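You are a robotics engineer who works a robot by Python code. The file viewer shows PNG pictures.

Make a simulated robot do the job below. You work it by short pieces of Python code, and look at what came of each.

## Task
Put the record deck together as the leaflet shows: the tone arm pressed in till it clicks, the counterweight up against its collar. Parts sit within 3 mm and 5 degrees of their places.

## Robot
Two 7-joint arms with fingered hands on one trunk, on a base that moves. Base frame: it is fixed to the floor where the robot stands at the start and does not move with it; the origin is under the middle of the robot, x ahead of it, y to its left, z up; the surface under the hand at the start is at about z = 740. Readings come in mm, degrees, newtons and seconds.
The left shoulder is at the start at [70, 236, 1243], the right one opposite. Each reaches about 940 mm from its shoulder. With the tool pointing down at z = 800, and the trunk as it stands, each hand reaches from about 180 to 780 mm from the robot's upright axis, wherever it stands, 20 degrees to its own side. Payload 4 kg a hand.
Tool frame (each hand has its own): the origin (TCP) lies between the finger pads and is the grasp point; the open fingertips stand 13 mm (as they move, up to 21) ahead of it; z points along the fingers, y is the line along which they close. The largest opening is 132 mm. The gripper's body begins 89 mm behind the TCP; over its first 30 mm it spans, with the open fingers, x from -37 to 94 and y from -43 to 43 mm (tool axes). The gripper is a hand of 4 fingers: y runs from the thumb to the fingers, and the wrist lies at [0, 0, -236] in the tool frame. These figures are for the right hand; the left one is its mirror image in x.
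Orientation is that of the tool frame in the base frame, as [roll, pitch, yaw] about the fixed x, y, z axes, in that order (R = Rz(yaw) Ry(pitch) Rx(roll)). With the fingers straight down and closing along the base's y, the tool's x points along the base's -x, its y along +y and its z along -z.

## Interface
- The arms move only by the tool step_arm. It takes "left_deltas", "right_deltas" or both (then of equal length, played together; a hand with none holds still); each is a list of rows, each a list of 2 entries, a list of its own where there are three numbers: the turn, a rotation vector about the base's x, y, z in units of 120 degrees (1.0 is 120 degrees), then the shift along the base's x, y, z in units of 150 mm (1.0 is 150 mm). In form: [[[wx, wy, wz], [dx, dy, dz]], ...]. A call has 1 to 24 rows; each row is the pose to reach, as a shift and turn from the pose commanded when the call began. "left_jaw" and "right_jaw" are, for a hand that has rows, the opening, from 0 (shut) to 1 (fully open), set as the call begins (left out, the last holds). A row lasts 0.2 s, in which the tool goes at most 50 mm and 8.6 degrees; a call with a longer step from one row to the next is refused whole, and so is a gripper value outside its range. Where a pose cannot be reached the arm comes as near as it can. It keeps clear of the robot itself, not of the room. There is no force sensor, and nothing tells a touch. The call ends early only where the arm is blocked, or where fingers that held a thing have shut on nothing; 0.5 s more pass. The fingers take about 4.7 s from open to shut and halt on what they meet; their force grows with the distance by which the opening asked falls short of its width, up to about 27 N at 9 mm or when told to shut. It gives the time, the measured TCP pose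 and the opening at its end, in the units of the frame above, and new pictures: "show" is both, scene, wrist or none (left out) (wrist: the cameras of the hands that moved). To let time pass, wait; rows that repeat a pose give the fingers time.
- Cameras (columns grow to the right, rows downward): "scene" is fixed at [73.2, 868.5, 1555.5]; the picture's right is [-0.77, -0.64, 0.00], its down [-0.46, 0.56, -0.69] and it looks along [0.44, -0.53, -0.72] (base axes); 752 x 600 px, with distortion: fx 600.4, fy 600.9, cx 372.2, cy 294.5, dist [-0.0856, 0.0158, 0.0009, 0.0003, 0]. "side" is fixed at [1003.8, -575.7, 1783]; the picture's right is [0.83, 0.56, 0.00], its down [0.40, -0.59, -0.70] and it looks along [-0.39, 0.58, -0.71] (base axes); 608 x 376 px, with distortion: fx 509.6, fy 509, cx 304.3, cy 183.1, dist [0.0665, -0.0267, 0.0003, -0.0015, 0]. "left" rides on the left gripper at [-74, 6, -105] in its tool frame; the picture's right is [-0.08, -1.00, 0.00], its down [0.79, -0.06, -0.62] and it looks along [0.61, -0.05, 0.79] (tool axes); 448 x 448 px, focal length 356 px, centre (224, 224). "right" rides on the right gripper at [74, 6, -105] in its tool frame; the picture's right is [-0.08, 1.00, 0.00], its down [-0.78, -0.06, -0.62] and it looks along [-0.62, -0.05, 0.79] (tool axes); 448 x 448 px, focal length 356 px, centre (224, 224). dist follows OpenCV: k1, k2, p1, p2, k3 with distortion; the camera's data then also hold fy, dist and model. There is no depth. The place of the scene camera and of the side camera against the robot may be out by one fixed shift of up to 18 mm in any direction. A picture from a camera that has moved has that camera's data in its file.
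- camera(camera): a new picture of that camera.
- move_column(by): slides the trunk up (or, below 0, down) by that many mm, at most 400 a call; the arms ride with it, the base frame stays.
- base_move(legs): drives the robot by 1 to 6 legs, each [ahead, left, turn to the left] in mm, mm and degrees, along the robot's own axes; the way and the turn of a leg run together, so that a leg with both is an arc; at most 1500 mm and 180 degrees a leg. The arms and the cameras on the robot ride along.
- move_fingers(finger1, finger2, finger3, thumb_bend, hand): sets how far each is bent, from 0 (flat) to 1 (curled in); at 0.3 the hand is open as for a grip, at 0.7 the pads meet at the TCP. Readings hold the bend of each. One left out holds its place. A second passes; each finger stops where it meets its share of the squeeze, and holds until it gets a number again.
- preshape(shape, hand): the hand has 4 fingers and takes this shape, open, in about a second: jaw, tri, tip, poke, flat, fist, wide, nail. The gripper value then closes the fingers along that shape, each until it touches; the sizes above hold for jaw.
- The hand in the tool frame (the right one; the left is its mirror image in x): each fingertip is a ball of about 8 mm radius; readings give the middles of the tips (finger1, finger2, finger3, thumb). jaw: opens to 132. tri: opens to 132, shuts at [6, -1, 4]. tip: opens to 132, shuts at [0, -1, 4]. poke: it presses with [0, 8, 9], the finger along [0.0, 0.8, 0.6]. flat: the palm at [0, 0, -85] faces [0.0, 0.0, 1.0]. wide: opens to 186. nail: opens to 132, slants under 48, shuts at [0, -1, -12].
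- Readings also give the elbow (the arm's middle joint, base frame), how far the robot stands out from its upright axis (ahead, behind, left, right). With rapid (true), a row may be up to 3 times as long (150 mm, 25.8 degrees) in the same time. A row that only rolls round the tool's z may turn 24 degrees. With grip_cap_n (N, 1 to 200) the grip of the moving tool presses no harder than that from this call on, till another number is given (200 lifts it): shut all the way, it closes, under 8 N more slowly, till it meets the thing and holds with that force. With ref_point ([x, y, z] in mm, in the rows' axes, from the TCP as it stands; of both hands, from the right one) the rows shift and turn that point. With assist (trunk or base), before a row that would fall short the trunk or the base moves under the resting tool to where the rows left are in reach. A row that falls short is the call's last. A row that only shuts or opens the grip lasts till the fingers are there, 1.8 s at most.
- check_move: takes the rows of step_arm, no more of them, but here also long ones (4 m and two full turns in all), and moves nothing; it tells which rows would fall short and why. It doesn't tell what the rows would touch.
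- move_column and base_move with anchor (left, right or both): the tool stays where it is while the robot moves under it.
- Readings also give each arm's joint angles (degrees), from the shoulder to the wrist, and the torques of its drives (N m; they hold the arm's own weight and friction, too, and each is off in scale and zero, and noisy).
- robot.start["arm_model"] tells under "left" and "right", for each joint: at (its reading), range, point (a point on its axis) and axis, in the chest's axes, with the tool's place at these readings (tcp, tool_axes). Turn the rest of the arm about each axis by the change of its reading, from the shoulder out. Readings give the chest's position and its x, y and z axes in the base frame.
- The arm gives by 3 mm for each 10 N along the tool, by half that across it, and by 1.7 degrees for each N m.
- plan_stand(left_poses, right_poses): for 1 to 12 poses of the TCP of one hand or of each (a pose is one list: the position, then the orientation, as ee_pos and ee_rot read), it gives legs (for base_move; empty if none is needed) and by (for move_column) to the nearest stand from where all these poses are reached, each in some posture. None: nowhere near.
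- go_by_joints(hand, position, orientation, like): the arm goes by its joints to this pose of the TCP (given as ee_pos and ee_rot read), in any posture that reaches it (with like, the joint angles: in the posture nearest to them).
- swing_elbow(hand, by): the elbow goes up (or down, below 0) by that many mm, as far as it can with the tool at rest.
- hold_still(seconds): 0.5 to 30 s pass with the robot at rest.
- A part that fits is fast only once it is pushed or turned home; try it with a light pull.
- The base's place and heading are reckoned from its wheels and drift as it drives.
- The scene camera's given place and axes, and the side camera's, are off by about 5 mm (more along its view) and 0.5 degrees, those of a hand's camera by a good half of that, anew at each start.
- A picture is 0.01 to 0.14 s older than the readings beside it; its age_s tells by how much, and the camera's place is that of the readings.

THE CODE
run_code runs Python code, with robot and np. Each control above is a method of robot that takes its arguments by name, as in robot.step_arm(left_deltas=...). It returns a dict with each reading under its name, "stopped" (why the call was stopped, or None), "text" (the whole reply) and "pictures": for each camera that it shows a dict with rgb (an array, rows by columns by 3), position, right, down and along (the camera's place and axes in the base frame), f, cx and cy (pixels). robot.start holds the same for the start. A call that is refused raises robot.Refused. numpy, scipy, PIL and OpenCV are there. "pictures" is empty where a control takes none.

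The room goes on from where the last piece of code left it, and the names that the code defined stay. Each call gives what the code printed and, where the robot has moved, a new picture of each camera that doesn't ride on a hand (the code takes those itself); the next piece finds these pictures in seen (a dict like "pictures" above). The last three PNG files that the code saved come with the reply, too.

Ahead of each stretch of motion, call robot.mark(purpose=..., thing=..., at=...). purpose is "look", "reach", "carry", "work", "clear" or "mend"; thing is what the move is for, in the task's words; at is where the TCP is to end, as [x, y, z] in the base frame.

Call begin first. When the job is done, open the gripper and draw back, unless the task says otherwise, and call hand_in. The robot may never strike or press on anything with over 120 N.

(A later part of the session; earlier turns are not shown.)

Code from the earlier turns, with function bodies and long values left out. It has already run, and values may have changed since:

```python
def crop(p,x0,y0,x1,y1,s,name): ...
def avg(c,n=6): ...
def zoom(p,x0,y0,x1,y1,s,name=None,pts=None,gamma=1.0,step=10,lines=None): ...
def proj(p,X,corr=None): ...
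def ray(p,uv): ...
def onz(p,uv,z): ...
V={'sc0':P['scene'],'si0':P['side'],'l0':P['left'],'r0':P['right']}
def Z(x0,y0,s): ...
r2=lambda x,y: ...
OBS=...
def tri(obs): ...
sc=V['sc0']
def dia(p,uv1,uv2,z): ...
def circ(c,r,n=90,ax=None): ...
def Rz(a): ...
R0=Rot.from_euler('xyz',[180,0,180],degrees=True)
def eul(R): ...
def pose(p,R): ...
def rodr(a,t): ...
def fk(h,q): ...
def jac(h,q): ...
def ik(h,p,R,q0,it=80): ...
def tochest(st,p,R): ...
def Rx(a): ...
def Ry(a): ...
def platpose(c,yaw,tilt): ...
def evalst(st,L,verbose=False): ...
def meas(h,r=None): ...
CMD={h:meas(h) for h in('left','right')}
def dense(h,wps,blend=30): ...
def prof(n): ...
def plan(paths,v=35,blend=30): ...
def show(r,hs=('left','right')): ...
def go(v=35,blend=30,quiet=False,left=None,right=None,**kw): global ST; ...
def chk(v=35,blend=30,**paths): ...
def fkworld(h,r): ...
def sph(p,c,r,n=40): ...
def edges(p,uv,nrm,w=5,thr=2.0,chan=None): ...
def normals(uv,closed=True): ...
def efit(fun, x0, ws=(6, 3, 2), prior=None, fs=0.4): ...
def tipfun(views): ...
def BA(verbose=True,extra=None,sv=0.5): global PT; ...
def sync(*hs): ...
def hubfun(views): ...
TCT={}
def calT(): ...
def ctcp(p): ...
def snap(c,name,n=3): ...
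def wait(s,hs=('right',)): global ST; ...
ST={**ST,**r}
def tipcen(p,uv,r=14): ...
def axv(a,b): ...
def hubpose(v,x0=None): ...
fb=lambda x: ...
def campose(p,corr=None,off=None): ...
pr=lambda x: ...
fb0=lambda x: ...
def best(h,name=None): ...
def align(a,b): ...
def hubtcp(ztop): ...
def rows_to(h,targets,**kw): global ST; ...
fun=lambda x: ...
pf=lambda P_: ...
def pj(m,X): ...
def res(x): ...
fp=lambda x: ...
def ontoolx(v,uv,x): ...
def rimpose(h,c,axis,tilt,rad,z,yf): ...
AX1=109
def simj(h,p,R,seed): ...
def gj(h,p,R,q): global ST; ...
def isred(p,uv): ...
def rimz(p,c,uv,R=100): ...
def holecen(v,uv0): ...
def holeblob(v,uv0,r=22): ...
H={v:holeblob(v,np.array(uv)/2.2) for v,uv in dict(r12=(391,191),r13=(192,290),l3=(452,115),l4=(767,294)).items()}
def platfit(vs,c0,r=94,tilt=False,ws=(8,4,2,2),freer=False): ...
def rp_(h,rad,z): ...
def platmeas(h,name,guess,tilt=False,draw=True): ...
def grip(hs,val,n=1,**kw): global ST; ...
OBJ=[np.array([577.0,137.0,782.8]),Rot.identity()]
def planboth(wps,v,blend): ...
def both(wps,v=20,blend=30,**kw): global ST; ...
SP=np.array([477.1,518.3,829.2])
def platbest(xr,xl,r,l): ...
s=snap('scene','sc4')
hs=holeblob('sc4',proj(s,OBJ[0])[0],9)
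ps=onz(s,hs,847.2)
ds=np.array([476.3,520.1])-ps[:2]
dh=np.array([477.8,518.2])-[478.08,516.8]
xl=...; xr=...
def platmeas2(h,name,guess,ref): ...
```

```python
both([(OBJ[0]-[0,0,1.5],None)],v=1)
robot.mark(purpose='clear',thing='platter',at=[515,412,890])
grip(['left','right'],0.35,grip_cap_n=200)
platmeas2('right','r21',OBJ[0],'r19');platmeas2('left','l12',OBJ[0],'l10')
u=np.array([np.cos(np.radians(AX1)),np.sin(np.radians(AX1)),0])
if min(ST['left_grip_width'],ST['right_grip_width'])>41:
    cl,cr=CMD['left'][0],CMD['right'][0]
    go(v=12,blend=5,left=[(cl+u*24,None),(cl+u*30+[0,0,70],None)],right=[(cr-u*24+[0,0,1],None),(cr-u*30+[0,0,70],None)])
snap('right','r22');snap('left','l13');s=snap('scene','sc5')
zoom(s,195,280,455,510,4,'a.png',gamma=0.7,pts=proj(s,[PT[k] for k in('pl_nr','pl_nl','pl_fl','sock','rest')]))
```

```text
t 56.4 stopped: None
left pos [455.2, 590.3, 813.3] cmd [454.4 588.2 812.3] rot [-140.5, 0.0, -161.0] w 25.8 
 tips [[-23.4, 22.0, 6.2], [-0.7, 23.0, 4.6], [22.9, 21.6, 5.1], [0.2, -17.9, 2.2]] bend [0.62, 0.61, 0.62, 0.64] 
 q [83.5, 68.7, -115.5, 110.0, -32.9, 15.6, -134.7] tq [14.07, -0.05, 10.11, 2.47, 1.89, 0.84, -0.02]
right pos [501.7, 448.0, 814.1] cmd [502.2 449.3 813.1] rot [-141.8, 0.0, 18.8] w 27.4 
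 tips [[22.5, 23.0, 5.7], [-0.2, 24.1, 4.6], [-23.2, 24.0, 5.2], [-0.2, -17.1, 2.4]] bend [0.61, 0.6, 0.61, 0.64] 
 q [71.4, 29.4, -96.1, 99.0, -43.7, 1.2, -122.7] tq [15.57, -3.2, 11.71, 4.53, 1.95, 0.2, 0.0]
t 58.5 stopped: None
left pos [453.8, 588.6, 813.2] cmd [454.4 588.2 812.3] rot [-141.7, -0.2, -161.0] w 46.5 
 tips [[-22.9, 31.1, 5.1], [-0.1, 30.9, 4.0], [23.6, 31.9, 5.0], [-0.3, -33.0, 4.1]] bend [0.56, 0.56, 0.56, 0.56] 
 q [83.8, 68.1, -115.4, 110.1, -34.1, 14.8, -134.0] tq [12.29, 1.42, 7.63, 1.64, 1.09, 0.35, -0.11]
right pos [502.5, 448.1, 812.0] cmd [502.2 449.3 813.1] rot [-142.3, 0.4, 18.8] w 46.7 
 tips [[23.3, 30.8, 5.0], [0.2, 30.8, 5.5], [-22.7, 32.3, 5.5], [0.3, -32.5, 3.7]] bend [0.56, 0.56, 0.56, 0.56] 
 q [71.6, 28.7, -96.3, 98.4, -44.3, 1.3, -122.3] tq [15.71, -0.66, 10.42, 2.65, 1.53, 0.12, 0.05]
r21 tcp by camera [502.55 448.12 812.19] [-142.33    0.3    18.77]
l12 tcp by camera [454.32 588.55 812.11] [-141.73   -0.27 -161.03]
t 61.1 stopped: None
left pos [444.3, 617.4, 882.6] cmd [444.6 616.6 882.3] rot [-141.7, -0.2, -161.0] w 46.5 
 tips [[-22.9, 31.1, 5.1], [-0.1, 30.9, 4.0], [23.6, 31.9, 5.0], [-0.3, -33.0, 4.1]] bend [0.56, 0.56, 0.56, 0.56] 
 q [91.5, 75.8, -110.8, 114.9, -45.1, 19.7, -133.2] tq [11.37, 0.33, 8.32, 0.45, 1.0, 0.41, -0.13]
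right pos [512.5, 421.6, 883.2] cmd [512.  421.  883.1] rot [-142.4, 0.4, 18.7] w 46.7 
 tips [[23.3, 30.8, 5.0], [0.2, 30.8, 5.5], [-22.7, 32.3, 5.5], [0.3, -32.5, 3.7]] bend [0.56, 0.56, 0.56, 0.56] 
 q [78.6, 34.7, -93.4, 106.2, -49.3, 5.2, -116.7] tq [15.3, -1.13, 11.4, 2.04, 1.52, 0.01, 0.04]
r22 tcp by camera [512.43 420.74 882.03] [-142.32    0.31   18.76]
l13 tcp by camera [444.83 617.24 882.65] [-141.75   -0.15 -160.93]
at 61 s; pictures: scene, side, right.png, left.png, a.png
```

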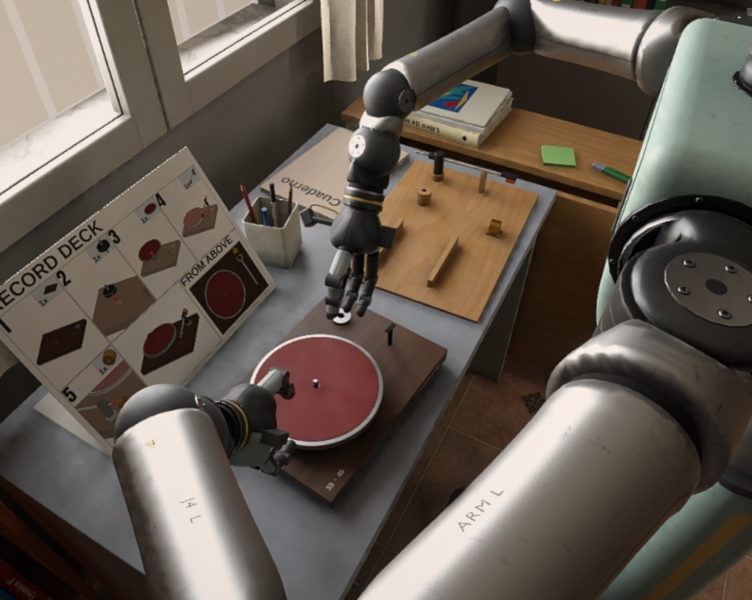

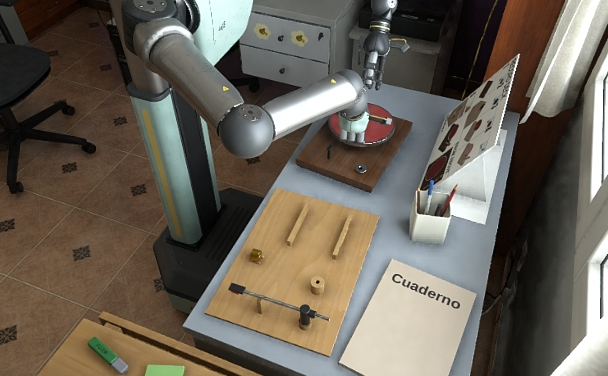

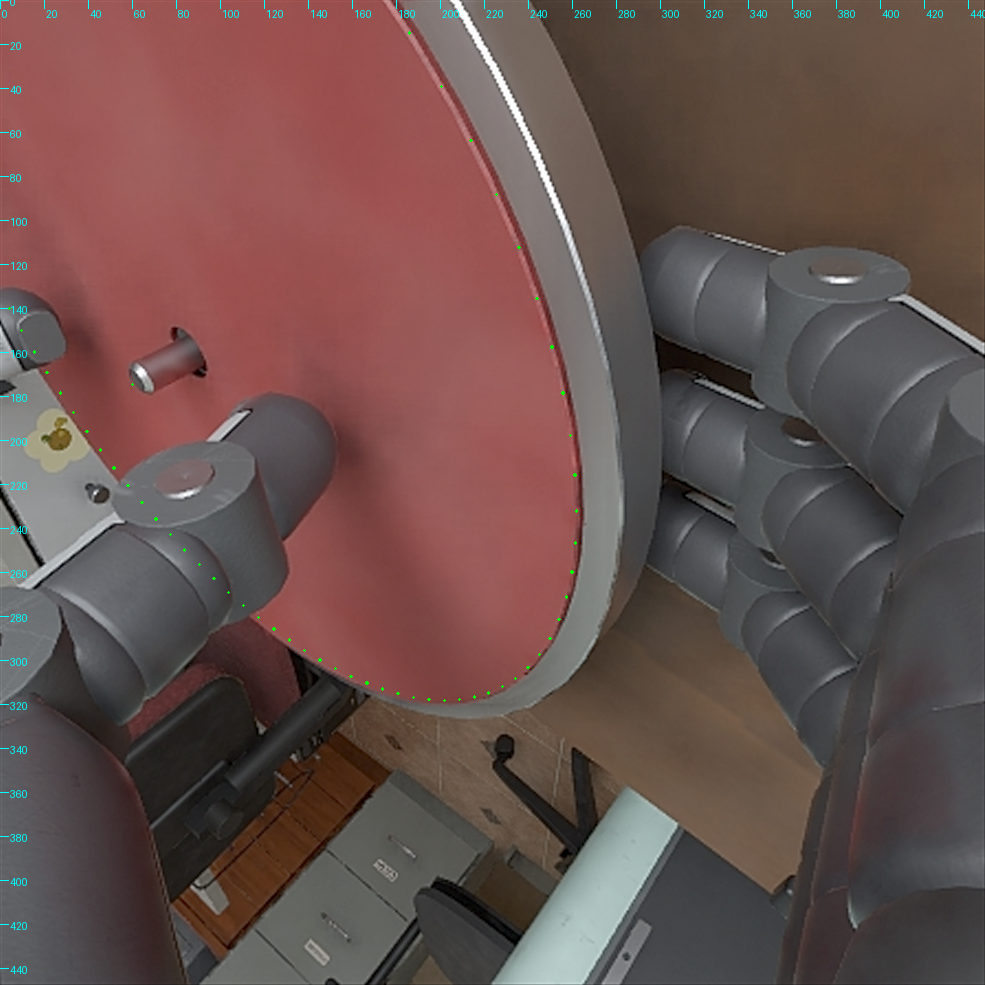

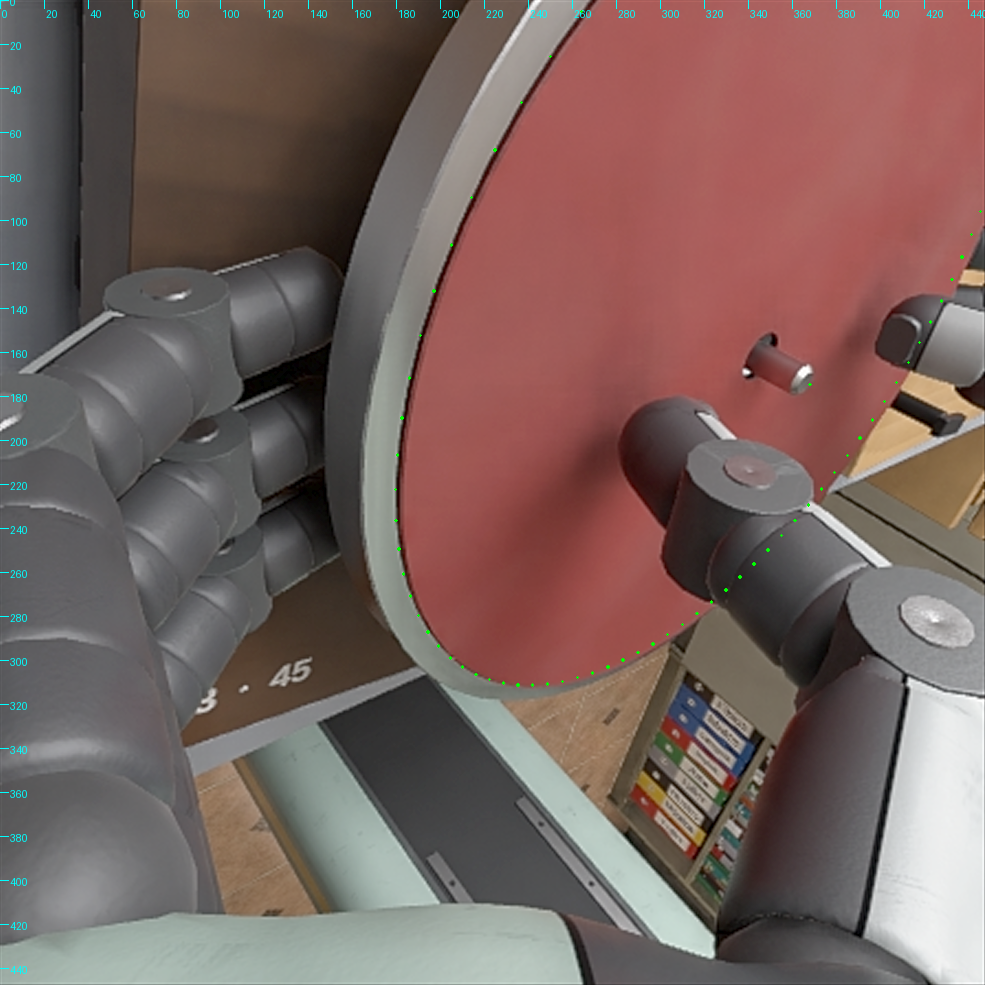

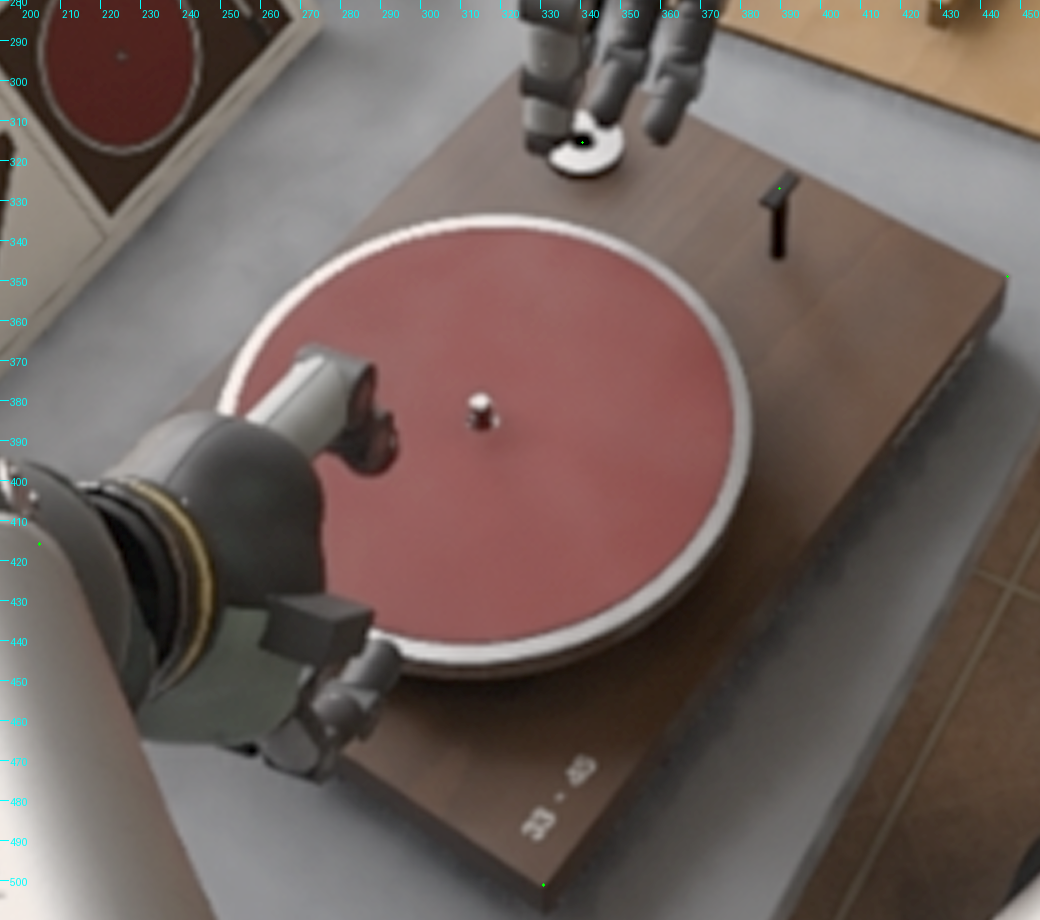

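```python
def fakecam(h,pos,R):
    a,Rr=TCT[h];Rc=(R*Rr.inv()).as_matrix()
    return dict(cam=h,position=np.array(pos)-Rc@a,right=Rc[:,0],down=Rc[:,1],along=Rc[:,2],f=356.5,cx=224,cy=224)
for pos,a in[((480,660,900),45),((500,650,895),40),((520,650,895),35)]:
    fc=fakecam('left',pos,Rz(a)*CMD['left'][1]);print(fc['position'],proj(fc,[[560,372,784],[650,380,825],[460,362,820]]).round().tolist())
print(PT['posttop'],PT['stub'],PT['head'])
d=PT['stub']-PT['head'];print('yaw',np.degrees(np.arctan2(d[1],d[0])),'stub len',np.linalg.norm((PT['stub']-PT['posttop'])[:2]))
YA=np.degrees(np.arctan2(d[1],d[0]))
def cyl(p,a,b,r,n=20):
    a=np.array(a,float);b=np.array(b,float);t=campose(p)[1];ax=(b-a)/np.linalg.norm(b-a)
    w=t-a;w-=ax*(w@ax);D=np.linalg.norm(w);w/=D;s=np.cross(ax,w)
    L_=a+np.outer(np.linspace(0,1,n),b-a)
    return [L_+w*r*r/D+sg*s*r*np.sqrt(1-r*r/D/D) for sg in(1,-1)]
def armpts(p,o,R):
    T=lambda x:o+R.apply(x);X=R.apply([1,0,0]);Zz=R.apply([0,0,1])
    return np.concatenate([circ(o,AD['rp']-1,30,Zz),circ(T([0,0,-AD['hp']]),AD['rp'],30,Zz)]+cyl(p,T([0,0,-1]),T([0,0,-AD['hp']]),AD['rp'],12)+cyl(p,T([-12,0,-AD['zt']]),T([-147,0,-AD['zt']]),AD['rt'],30)+cyl(p,T([AD['lc'],0,-AD['zt']]),T([AD['ls'],0,-AD['zt']]),AD['rs'],10)+[circ(T([AD['ls'],0,-AD['zt']]),AD['rs']-.7,12,X),circ(T([AD['lc'],0,-AD['zt']]),AD['rc'],24,X)])
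AD=dict(rp=11,hp=52,zt=12,rt=3.5,rs=3,lc=24,ls=56,rc=8)
o=PT['posttop']+[0,0,-0.5];Ra=Rz(YA)
zoom(V['r0'],60,40,230,280,5,'a.png',gamma=0.7,pts=proj(V['r0'],armpts(V['r0'],o,Ra)))
zoom(V['r1'],0,120,170,300,6,'b.png',gamma=0.7,pts=proj(V['r1'],armpts(V['r1'],o,Ra)))
zoom(V['sc5'],405,140,525,200,10,'c.png',gamma=0.7,pts=proj(sc,armpts(sc,o,Ra)))
RA=Rz(180+YA)*R0
chk(v=70,right=[([600,150,895],None),([690,-101,870],RA),([690,-101,800],RA)],left=[([500,650,895],Rz(40)*CMD['left'][1])])
```

```text
[449.58 757.17 978.88] [[276.0, 256.0], [351.0, 223.0], [238.0, 336.0]]
[478.17 749.45 973.88] [[279.0, 250.0], [356.0, 212.0], [243.0, 333.0]]
[506.92 750.98 973.88] [[281.0, 246.0], [358.0, 205.0], [247.0, 331.0]]
[ 690.18 -100.82  817.56] [743.99 -87.76 805.51] [ 533.59 -139.14  810.98]
yaw 13.721418521183566 stub len 55.38075329171736
every row is in reach
left fingertips at the last pose, as now bent (base frame): [[493.0, 681.0, 871.0], [482.0, 661.0, 872.0], [469.0, 642.0, 871.0], [524.0, 636.0, 912.0]]
right fingertips at the last pose, as now bent (base frame): [[720.0, -126.0, 795.0], [697.0, -131.0, 795.0], [675.0, -138.0, 794.0], [682.0, -69.0, 796.0]]
at 61 s; pictures: scene, side, a.png, b.png, c.png
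```

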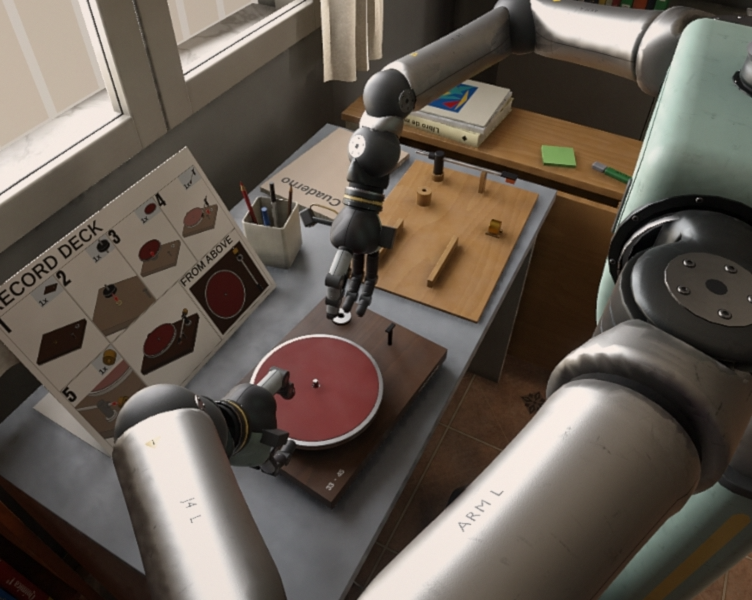

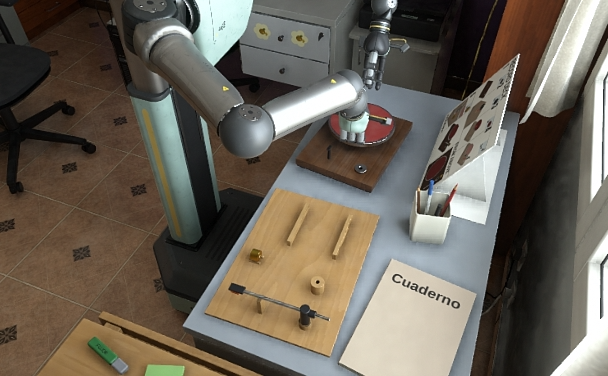

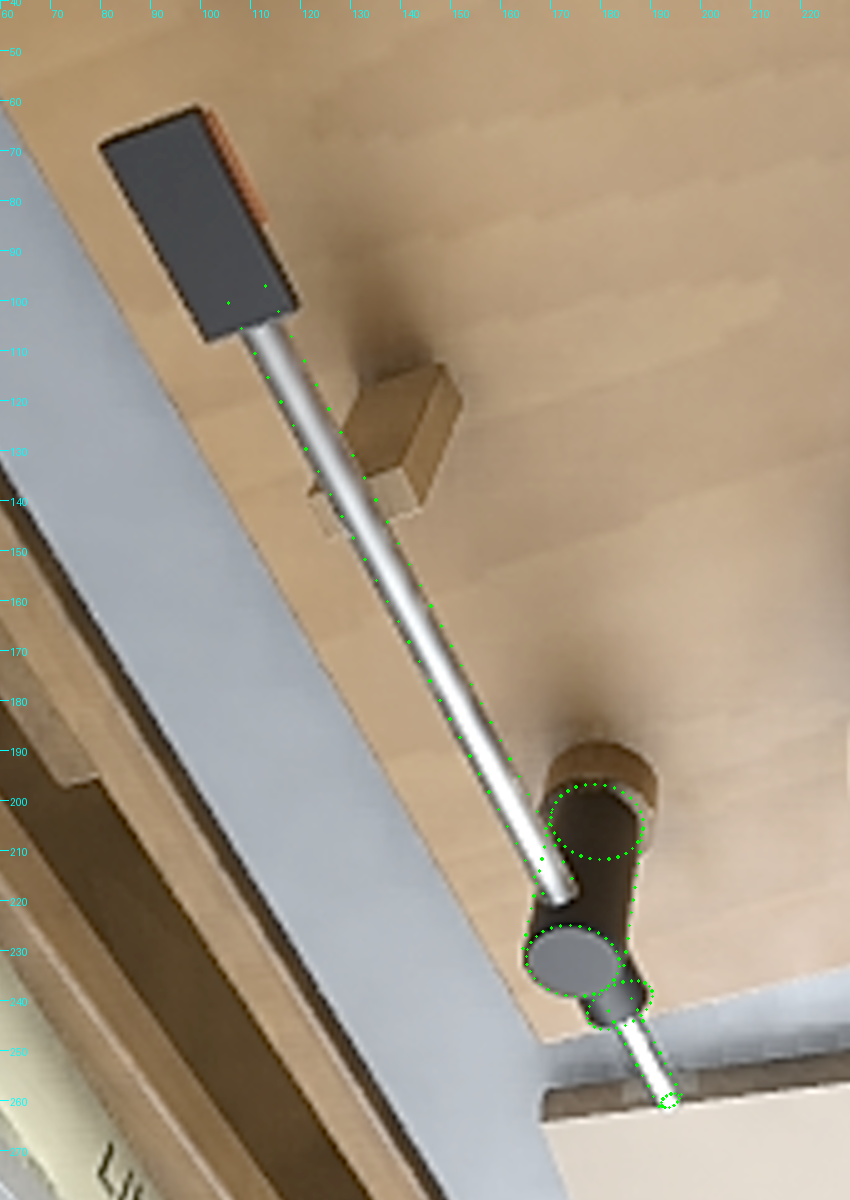

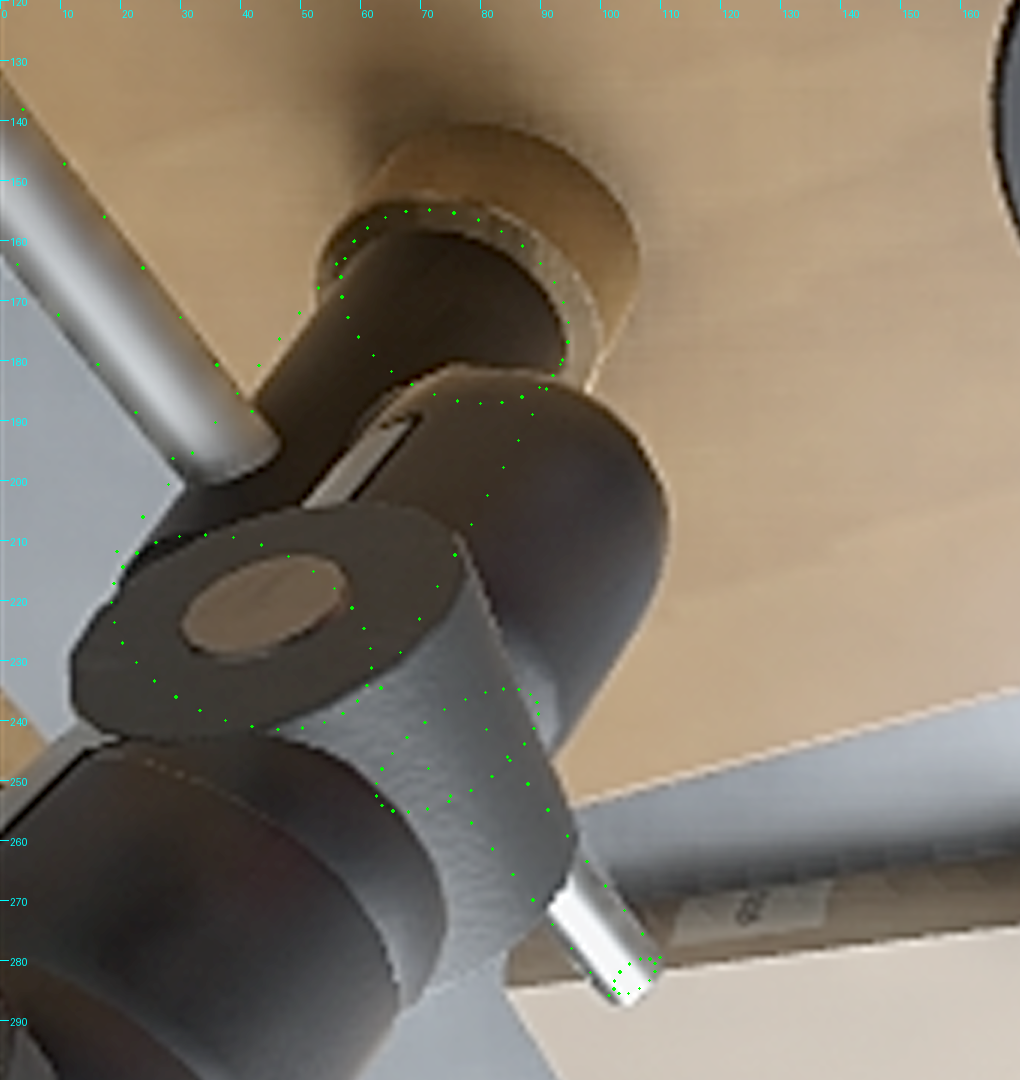

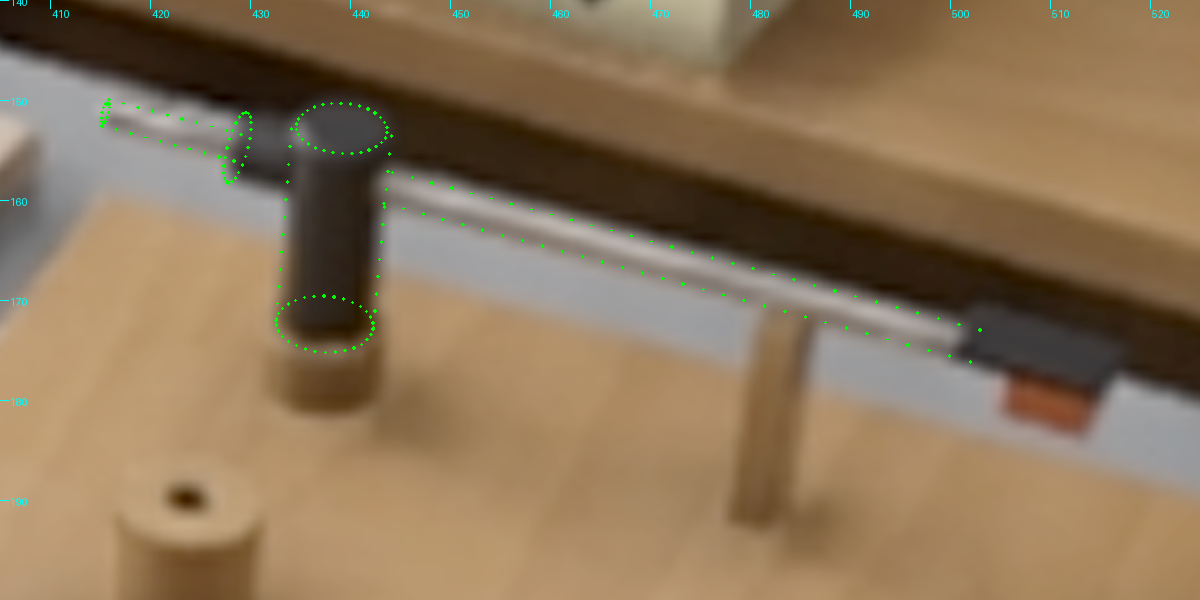

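```python
AD.update(hp=50,zt=11.3,rc=7.5,lc=24.5)
robot.mark(purpose='reach',thing='tone arm',at=[692,-102,812])
go(v=42,blend=60,right=[([660,-25,895],Rz(180+YA)*Rx(-6)*R0),([692,-102.3,855],RA)],left=[([490,660,900],Rz(50)*CMD['left'][1])],left_jaw=1.0)
p=snap('right','r23');q=snap('left','l14')
o=PT['posttop']+[1.5,-1.5,-0.7]
zoom(p,0,0,448,448,2.5,'a.png',step=20,gamma=0.7,pts=proj(p,armpts(p,o,Ra)))
zoom(q,0,0,448,448,2.5,'b.png',step=20,gamma=0.7,pts=proj(q,circ([560.2,371.4,783.8],17,30)))
```

```text
t 65.5 stopped: None
left pos [488.8, 660.6, 901.4] cmd [490. 660. 900.] rot [-142.1, -0.3, -111.0] w 132.0 
 tips [[-23.2, 73.7, 5.4], [0.1, 73.9, 6.0], [23.0, 74.4, 6.0], [0.2, -75.3, 4.0]] bend [0.3, 0.3, 0.3, 0.28] 
 q [88.0, 82.9, -107.1, 127.9, -35.8, -14.9, -89.9] tq [8.76, 0.02, 8.48, 1.34, 1.32, -0.02, -0.08]
right pos [693.0, -101.1, 854.6] cmd [ 692.  -102.3  855. ] rot [-179.9, 0.0, 13.7] w 46.9 
 tips [[23.3, 30.8, 5.0], [0.2, 30.8, 5.5], [-22.7, 32.3, 5.5], [0.3, -32.5, 3.7]] bend [0.56, 0.56, 0.56, 0.56] 
 q [102.3, 61.9, -122.7, 78.6, -69.5, 9.9, -163.9] tq [13.5, -4.27, 9.29, -1.24, 0.41, -0.22, 0.04]
r23 tcp by camera [ 691.77 -100.74  854.56] [-179.92   -0.02   13.76]
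l14 tcp by camera [489.9  661.55 901.05] [-142.02   -0.26 -111.06]
at 66 s; pictures: scene, side, a.png, b.png
```

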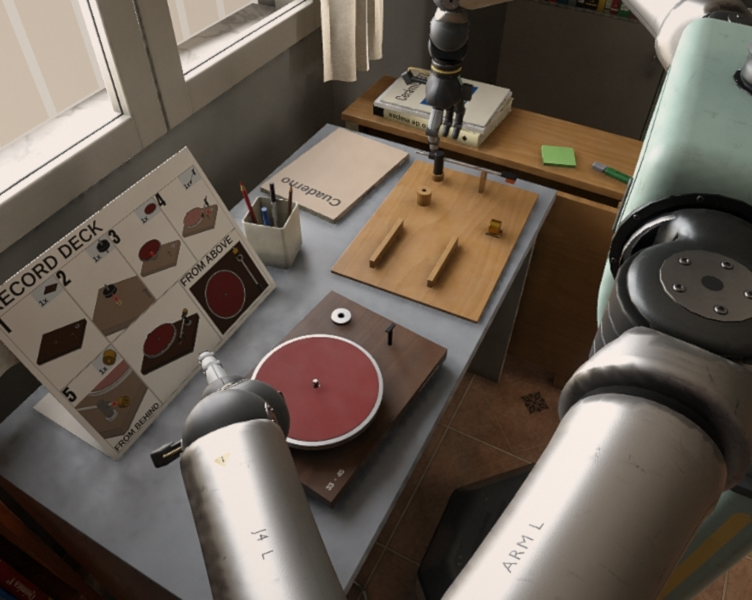

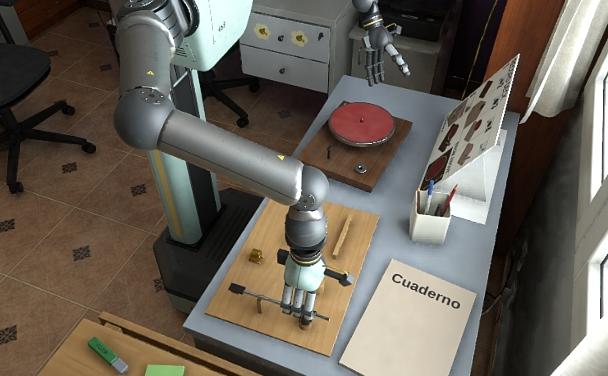

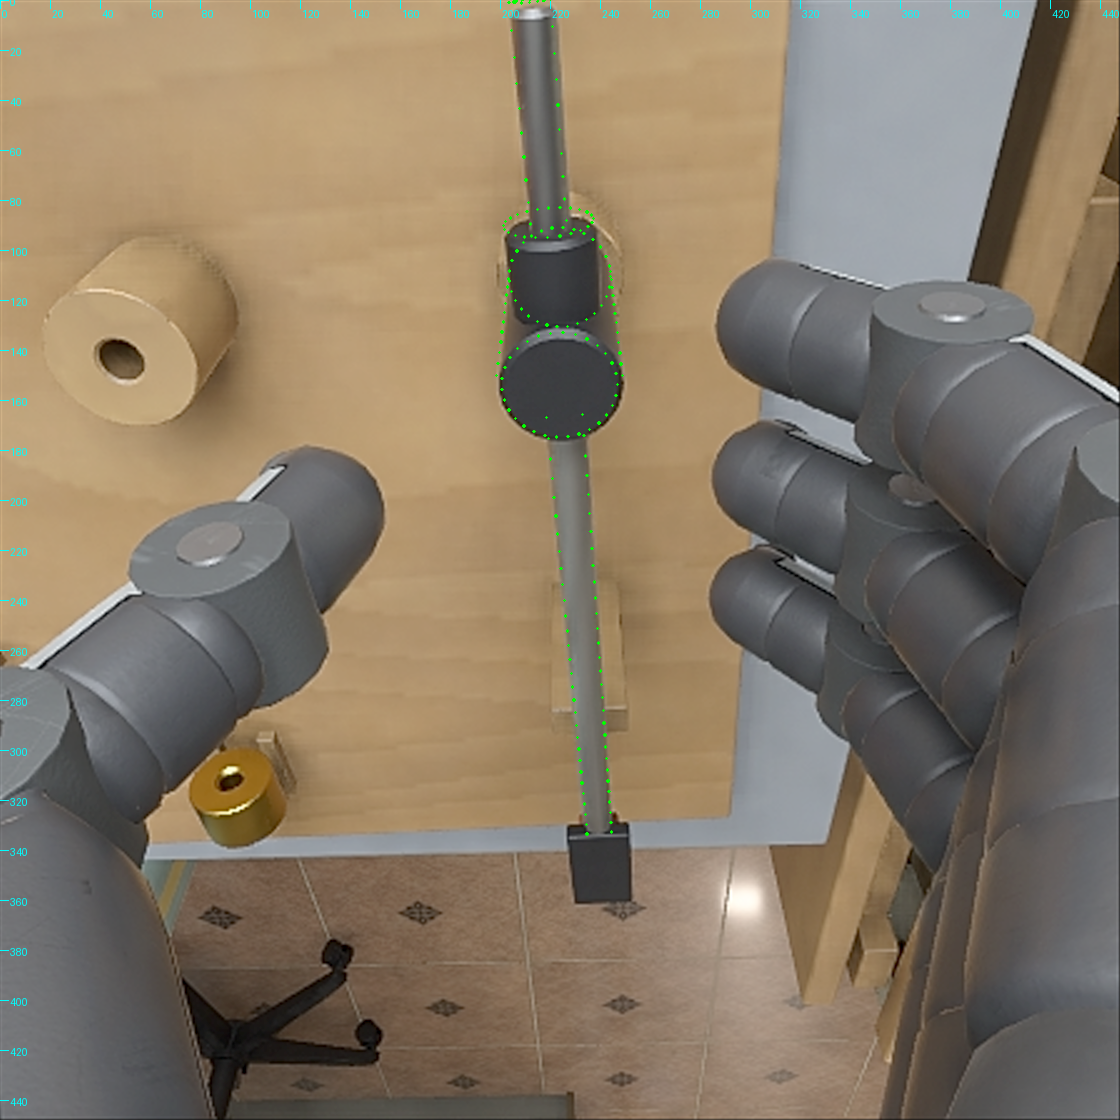

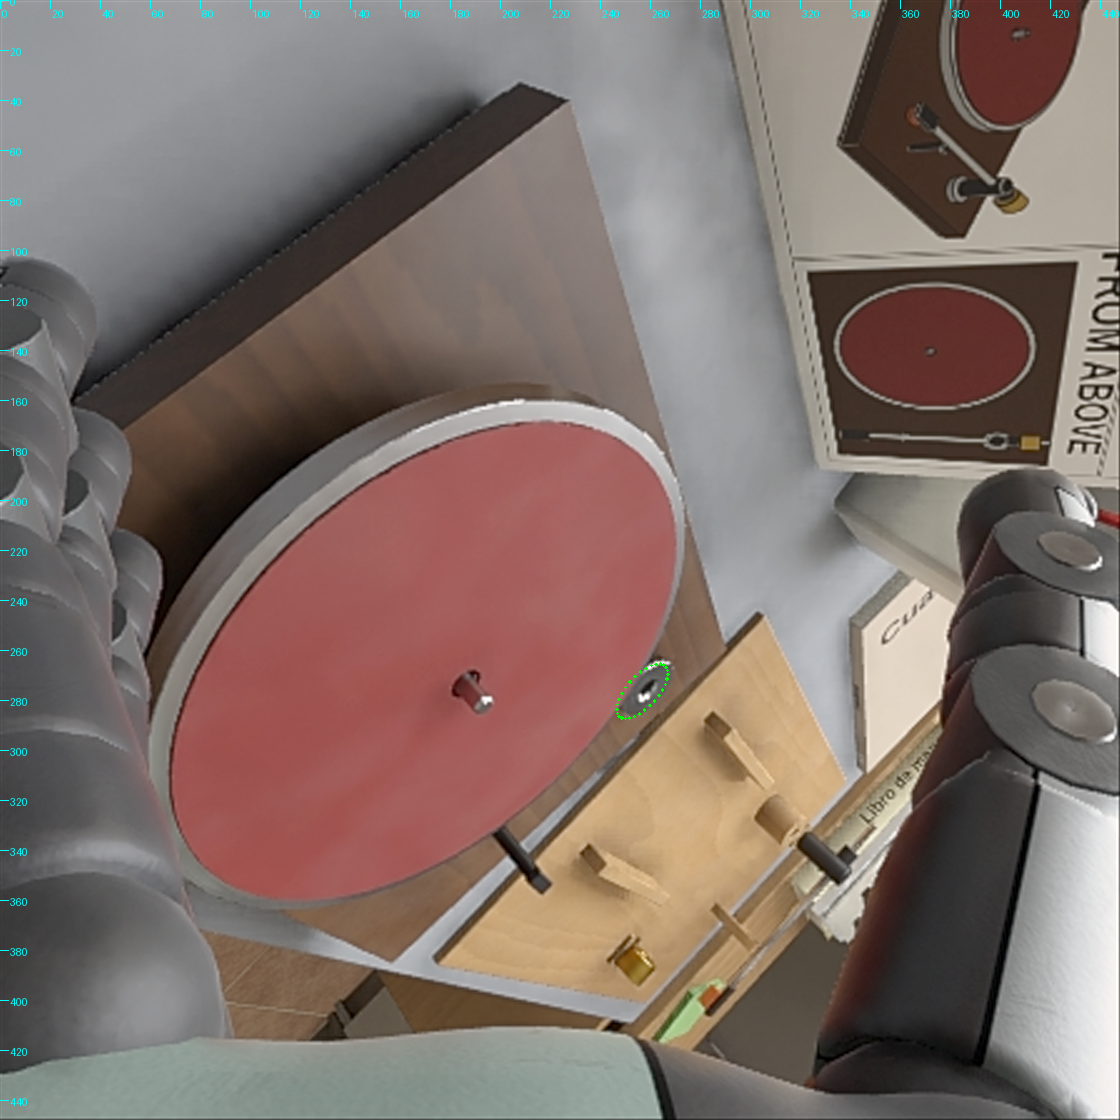

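```python
o=onz(V['r23'],(561/2.5,389/2.5),816.8);print(o)
go(v=10,right=[([691.0,-103.2,811.5],RA)])
p=snap('right','r24');print(best('right','r24')[0])
zoom(p,0,0,448,448,2.5,'a.png',step=20,gamma=0.7,pts=proj(p,armpts(p,o,Ra)))
zoom(p,160,0,290,250,5,'b.png',gamma=0.6)
zoom(p,200,320,290,430,8,'c.png',gamma=0.6)
```

```text
[ 691.29 -102.65  816.8 ]
t 67.2 stopped: None
right pos [690.8, -104.0, 811.5] cmd [ 691.  -103.2  811.5] rot [-179.9, -0.1, 13.8] w 46.9 
 tips [[23.3, 30.8, 5.0], [0.2, 30.8, 5.5], [-22.7, 32.3, 5.5], [0.3, -32.5, 3.7]] bend [0.56, 0.56, 0.56, 0.56] 
 q [96.6, 60.7, -122.9, 76.5, -64.0, 9.3, -163.9] tq [13.45, -2.56, 9.04, -1.35, 0.45, -0.26, 0.11]
r24 tcp by camera [ 690.82 -100.9   810.95] [-179.88    0.04   13.69]
[ 690.81 -102.45  811.22]
at 67 s; pictures: scene, side, a.png, b.png, c.png
```

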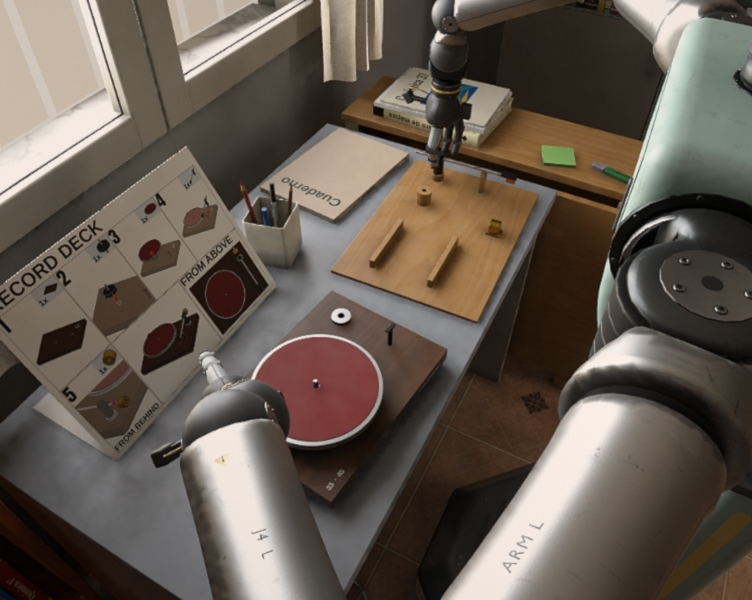

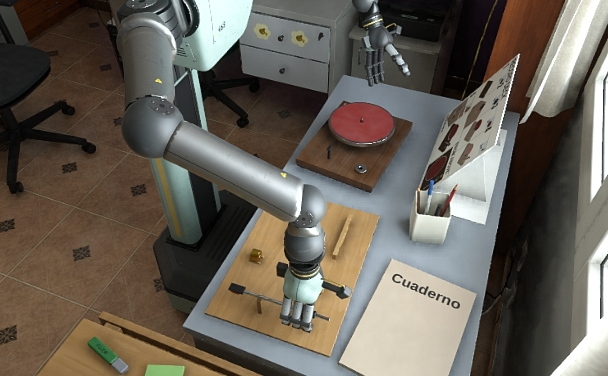

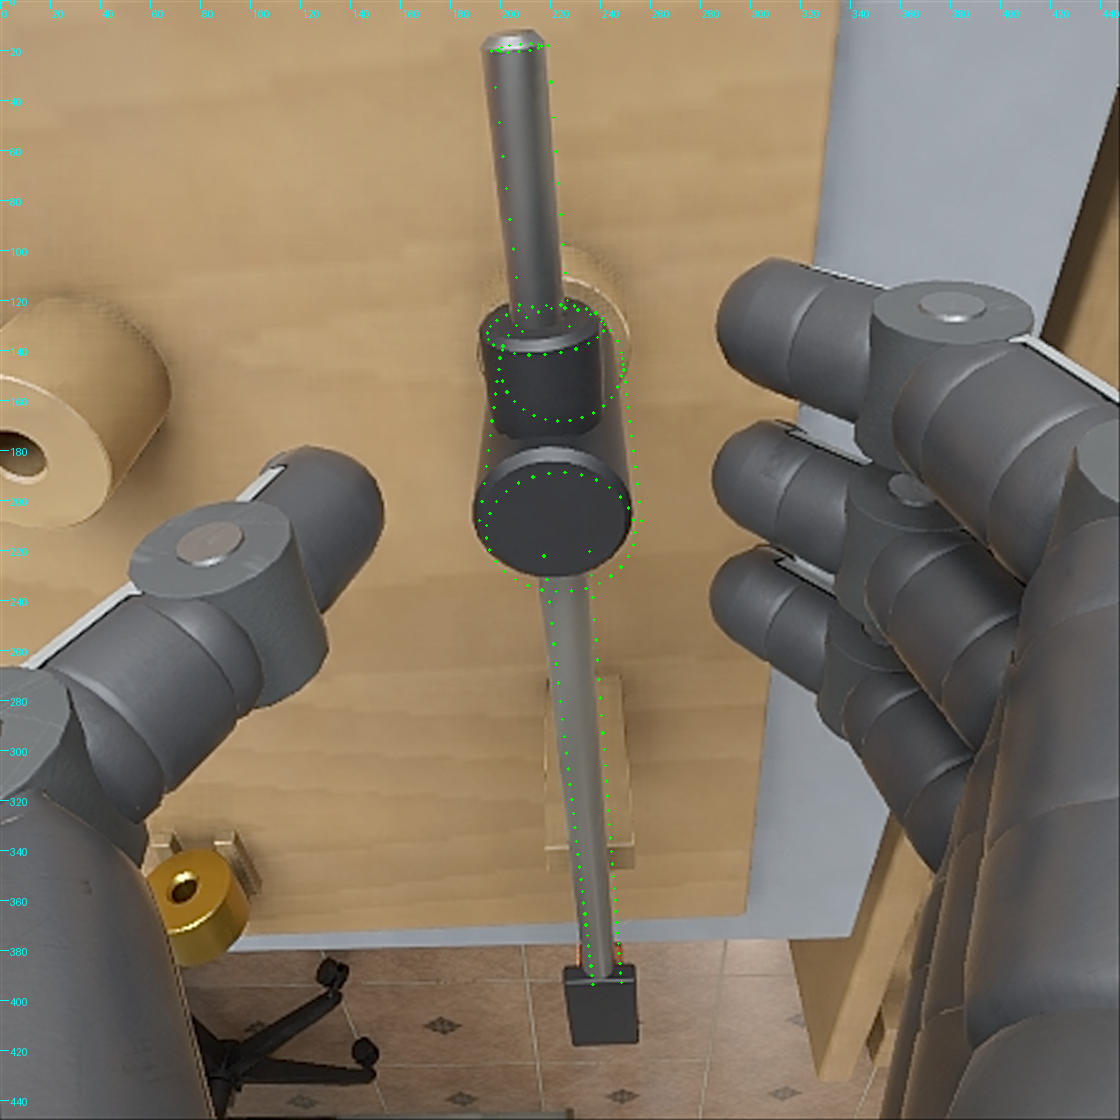

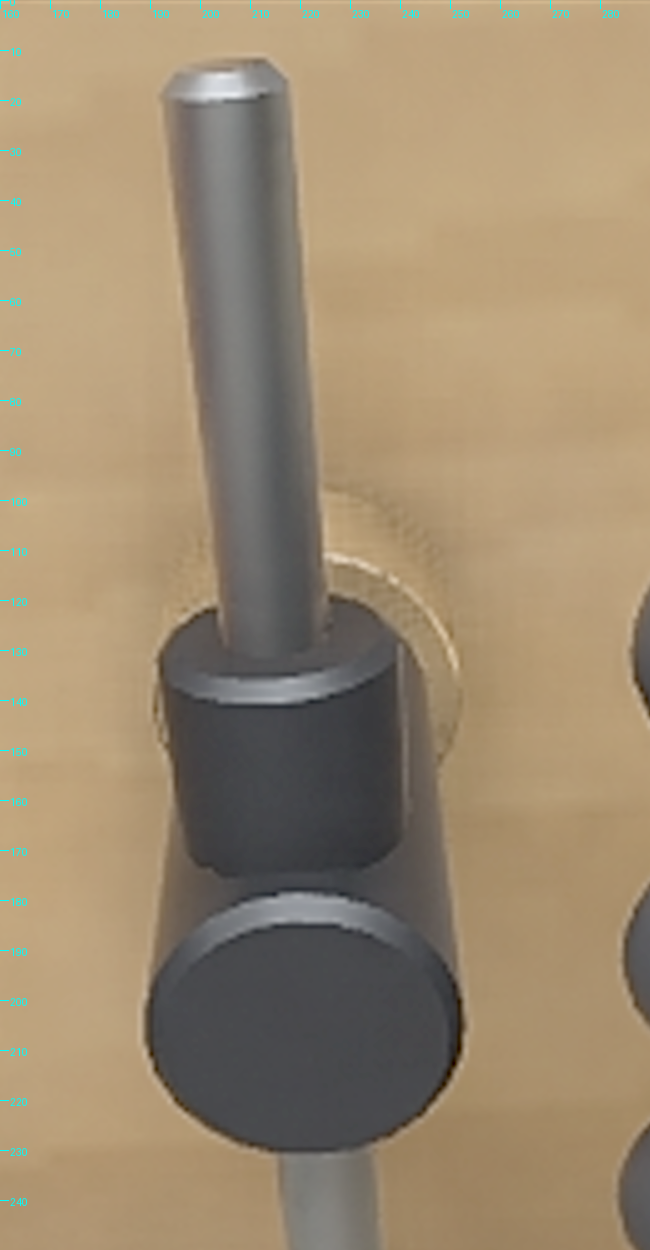

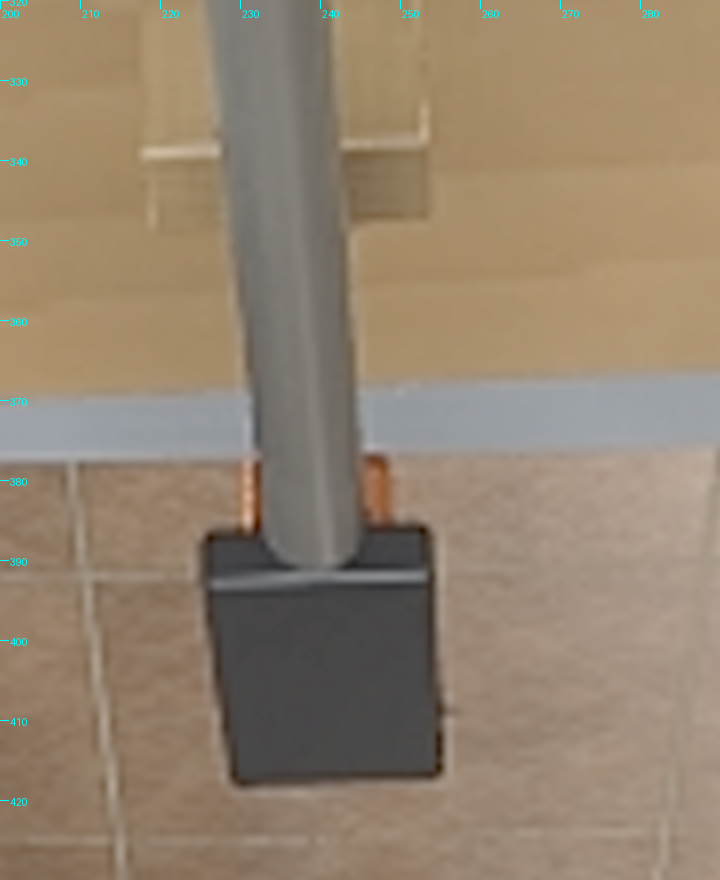

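```python
grip(['right'],0)
p=snap('right','r25')
zoom(p,0,0,448,448,2.5,'a.png',step=20,gamma=0.7)
```

```text
t 69.5 stopped: None
right pos [690.5, -103.0, 812.7] cmd [ 691.  -103.2  811.5] rot [180.0, 0.0, 13.6] w 13.2 
 tips [[23.2, 13.4, 6.4], [-0.2, 15.6, 5.1], [-23.4, 7.9, 5.5], [-0.9, -17.8, 3.5]] bend [0.67, 0.65, 0.7, 0.65] 
 q [96.6, 60.8, -123.0, 76.4, -64.0, 9.2, -163.9] tq [14.29, -2.73, 9.4, -0.65, 0.53, -0.09, 0.06]
r25 tcp by camera [ 690.35 -105.19  812.22] [179.9    0.03  13.77]
at 70 s; pictures: scene, side, a.png
```

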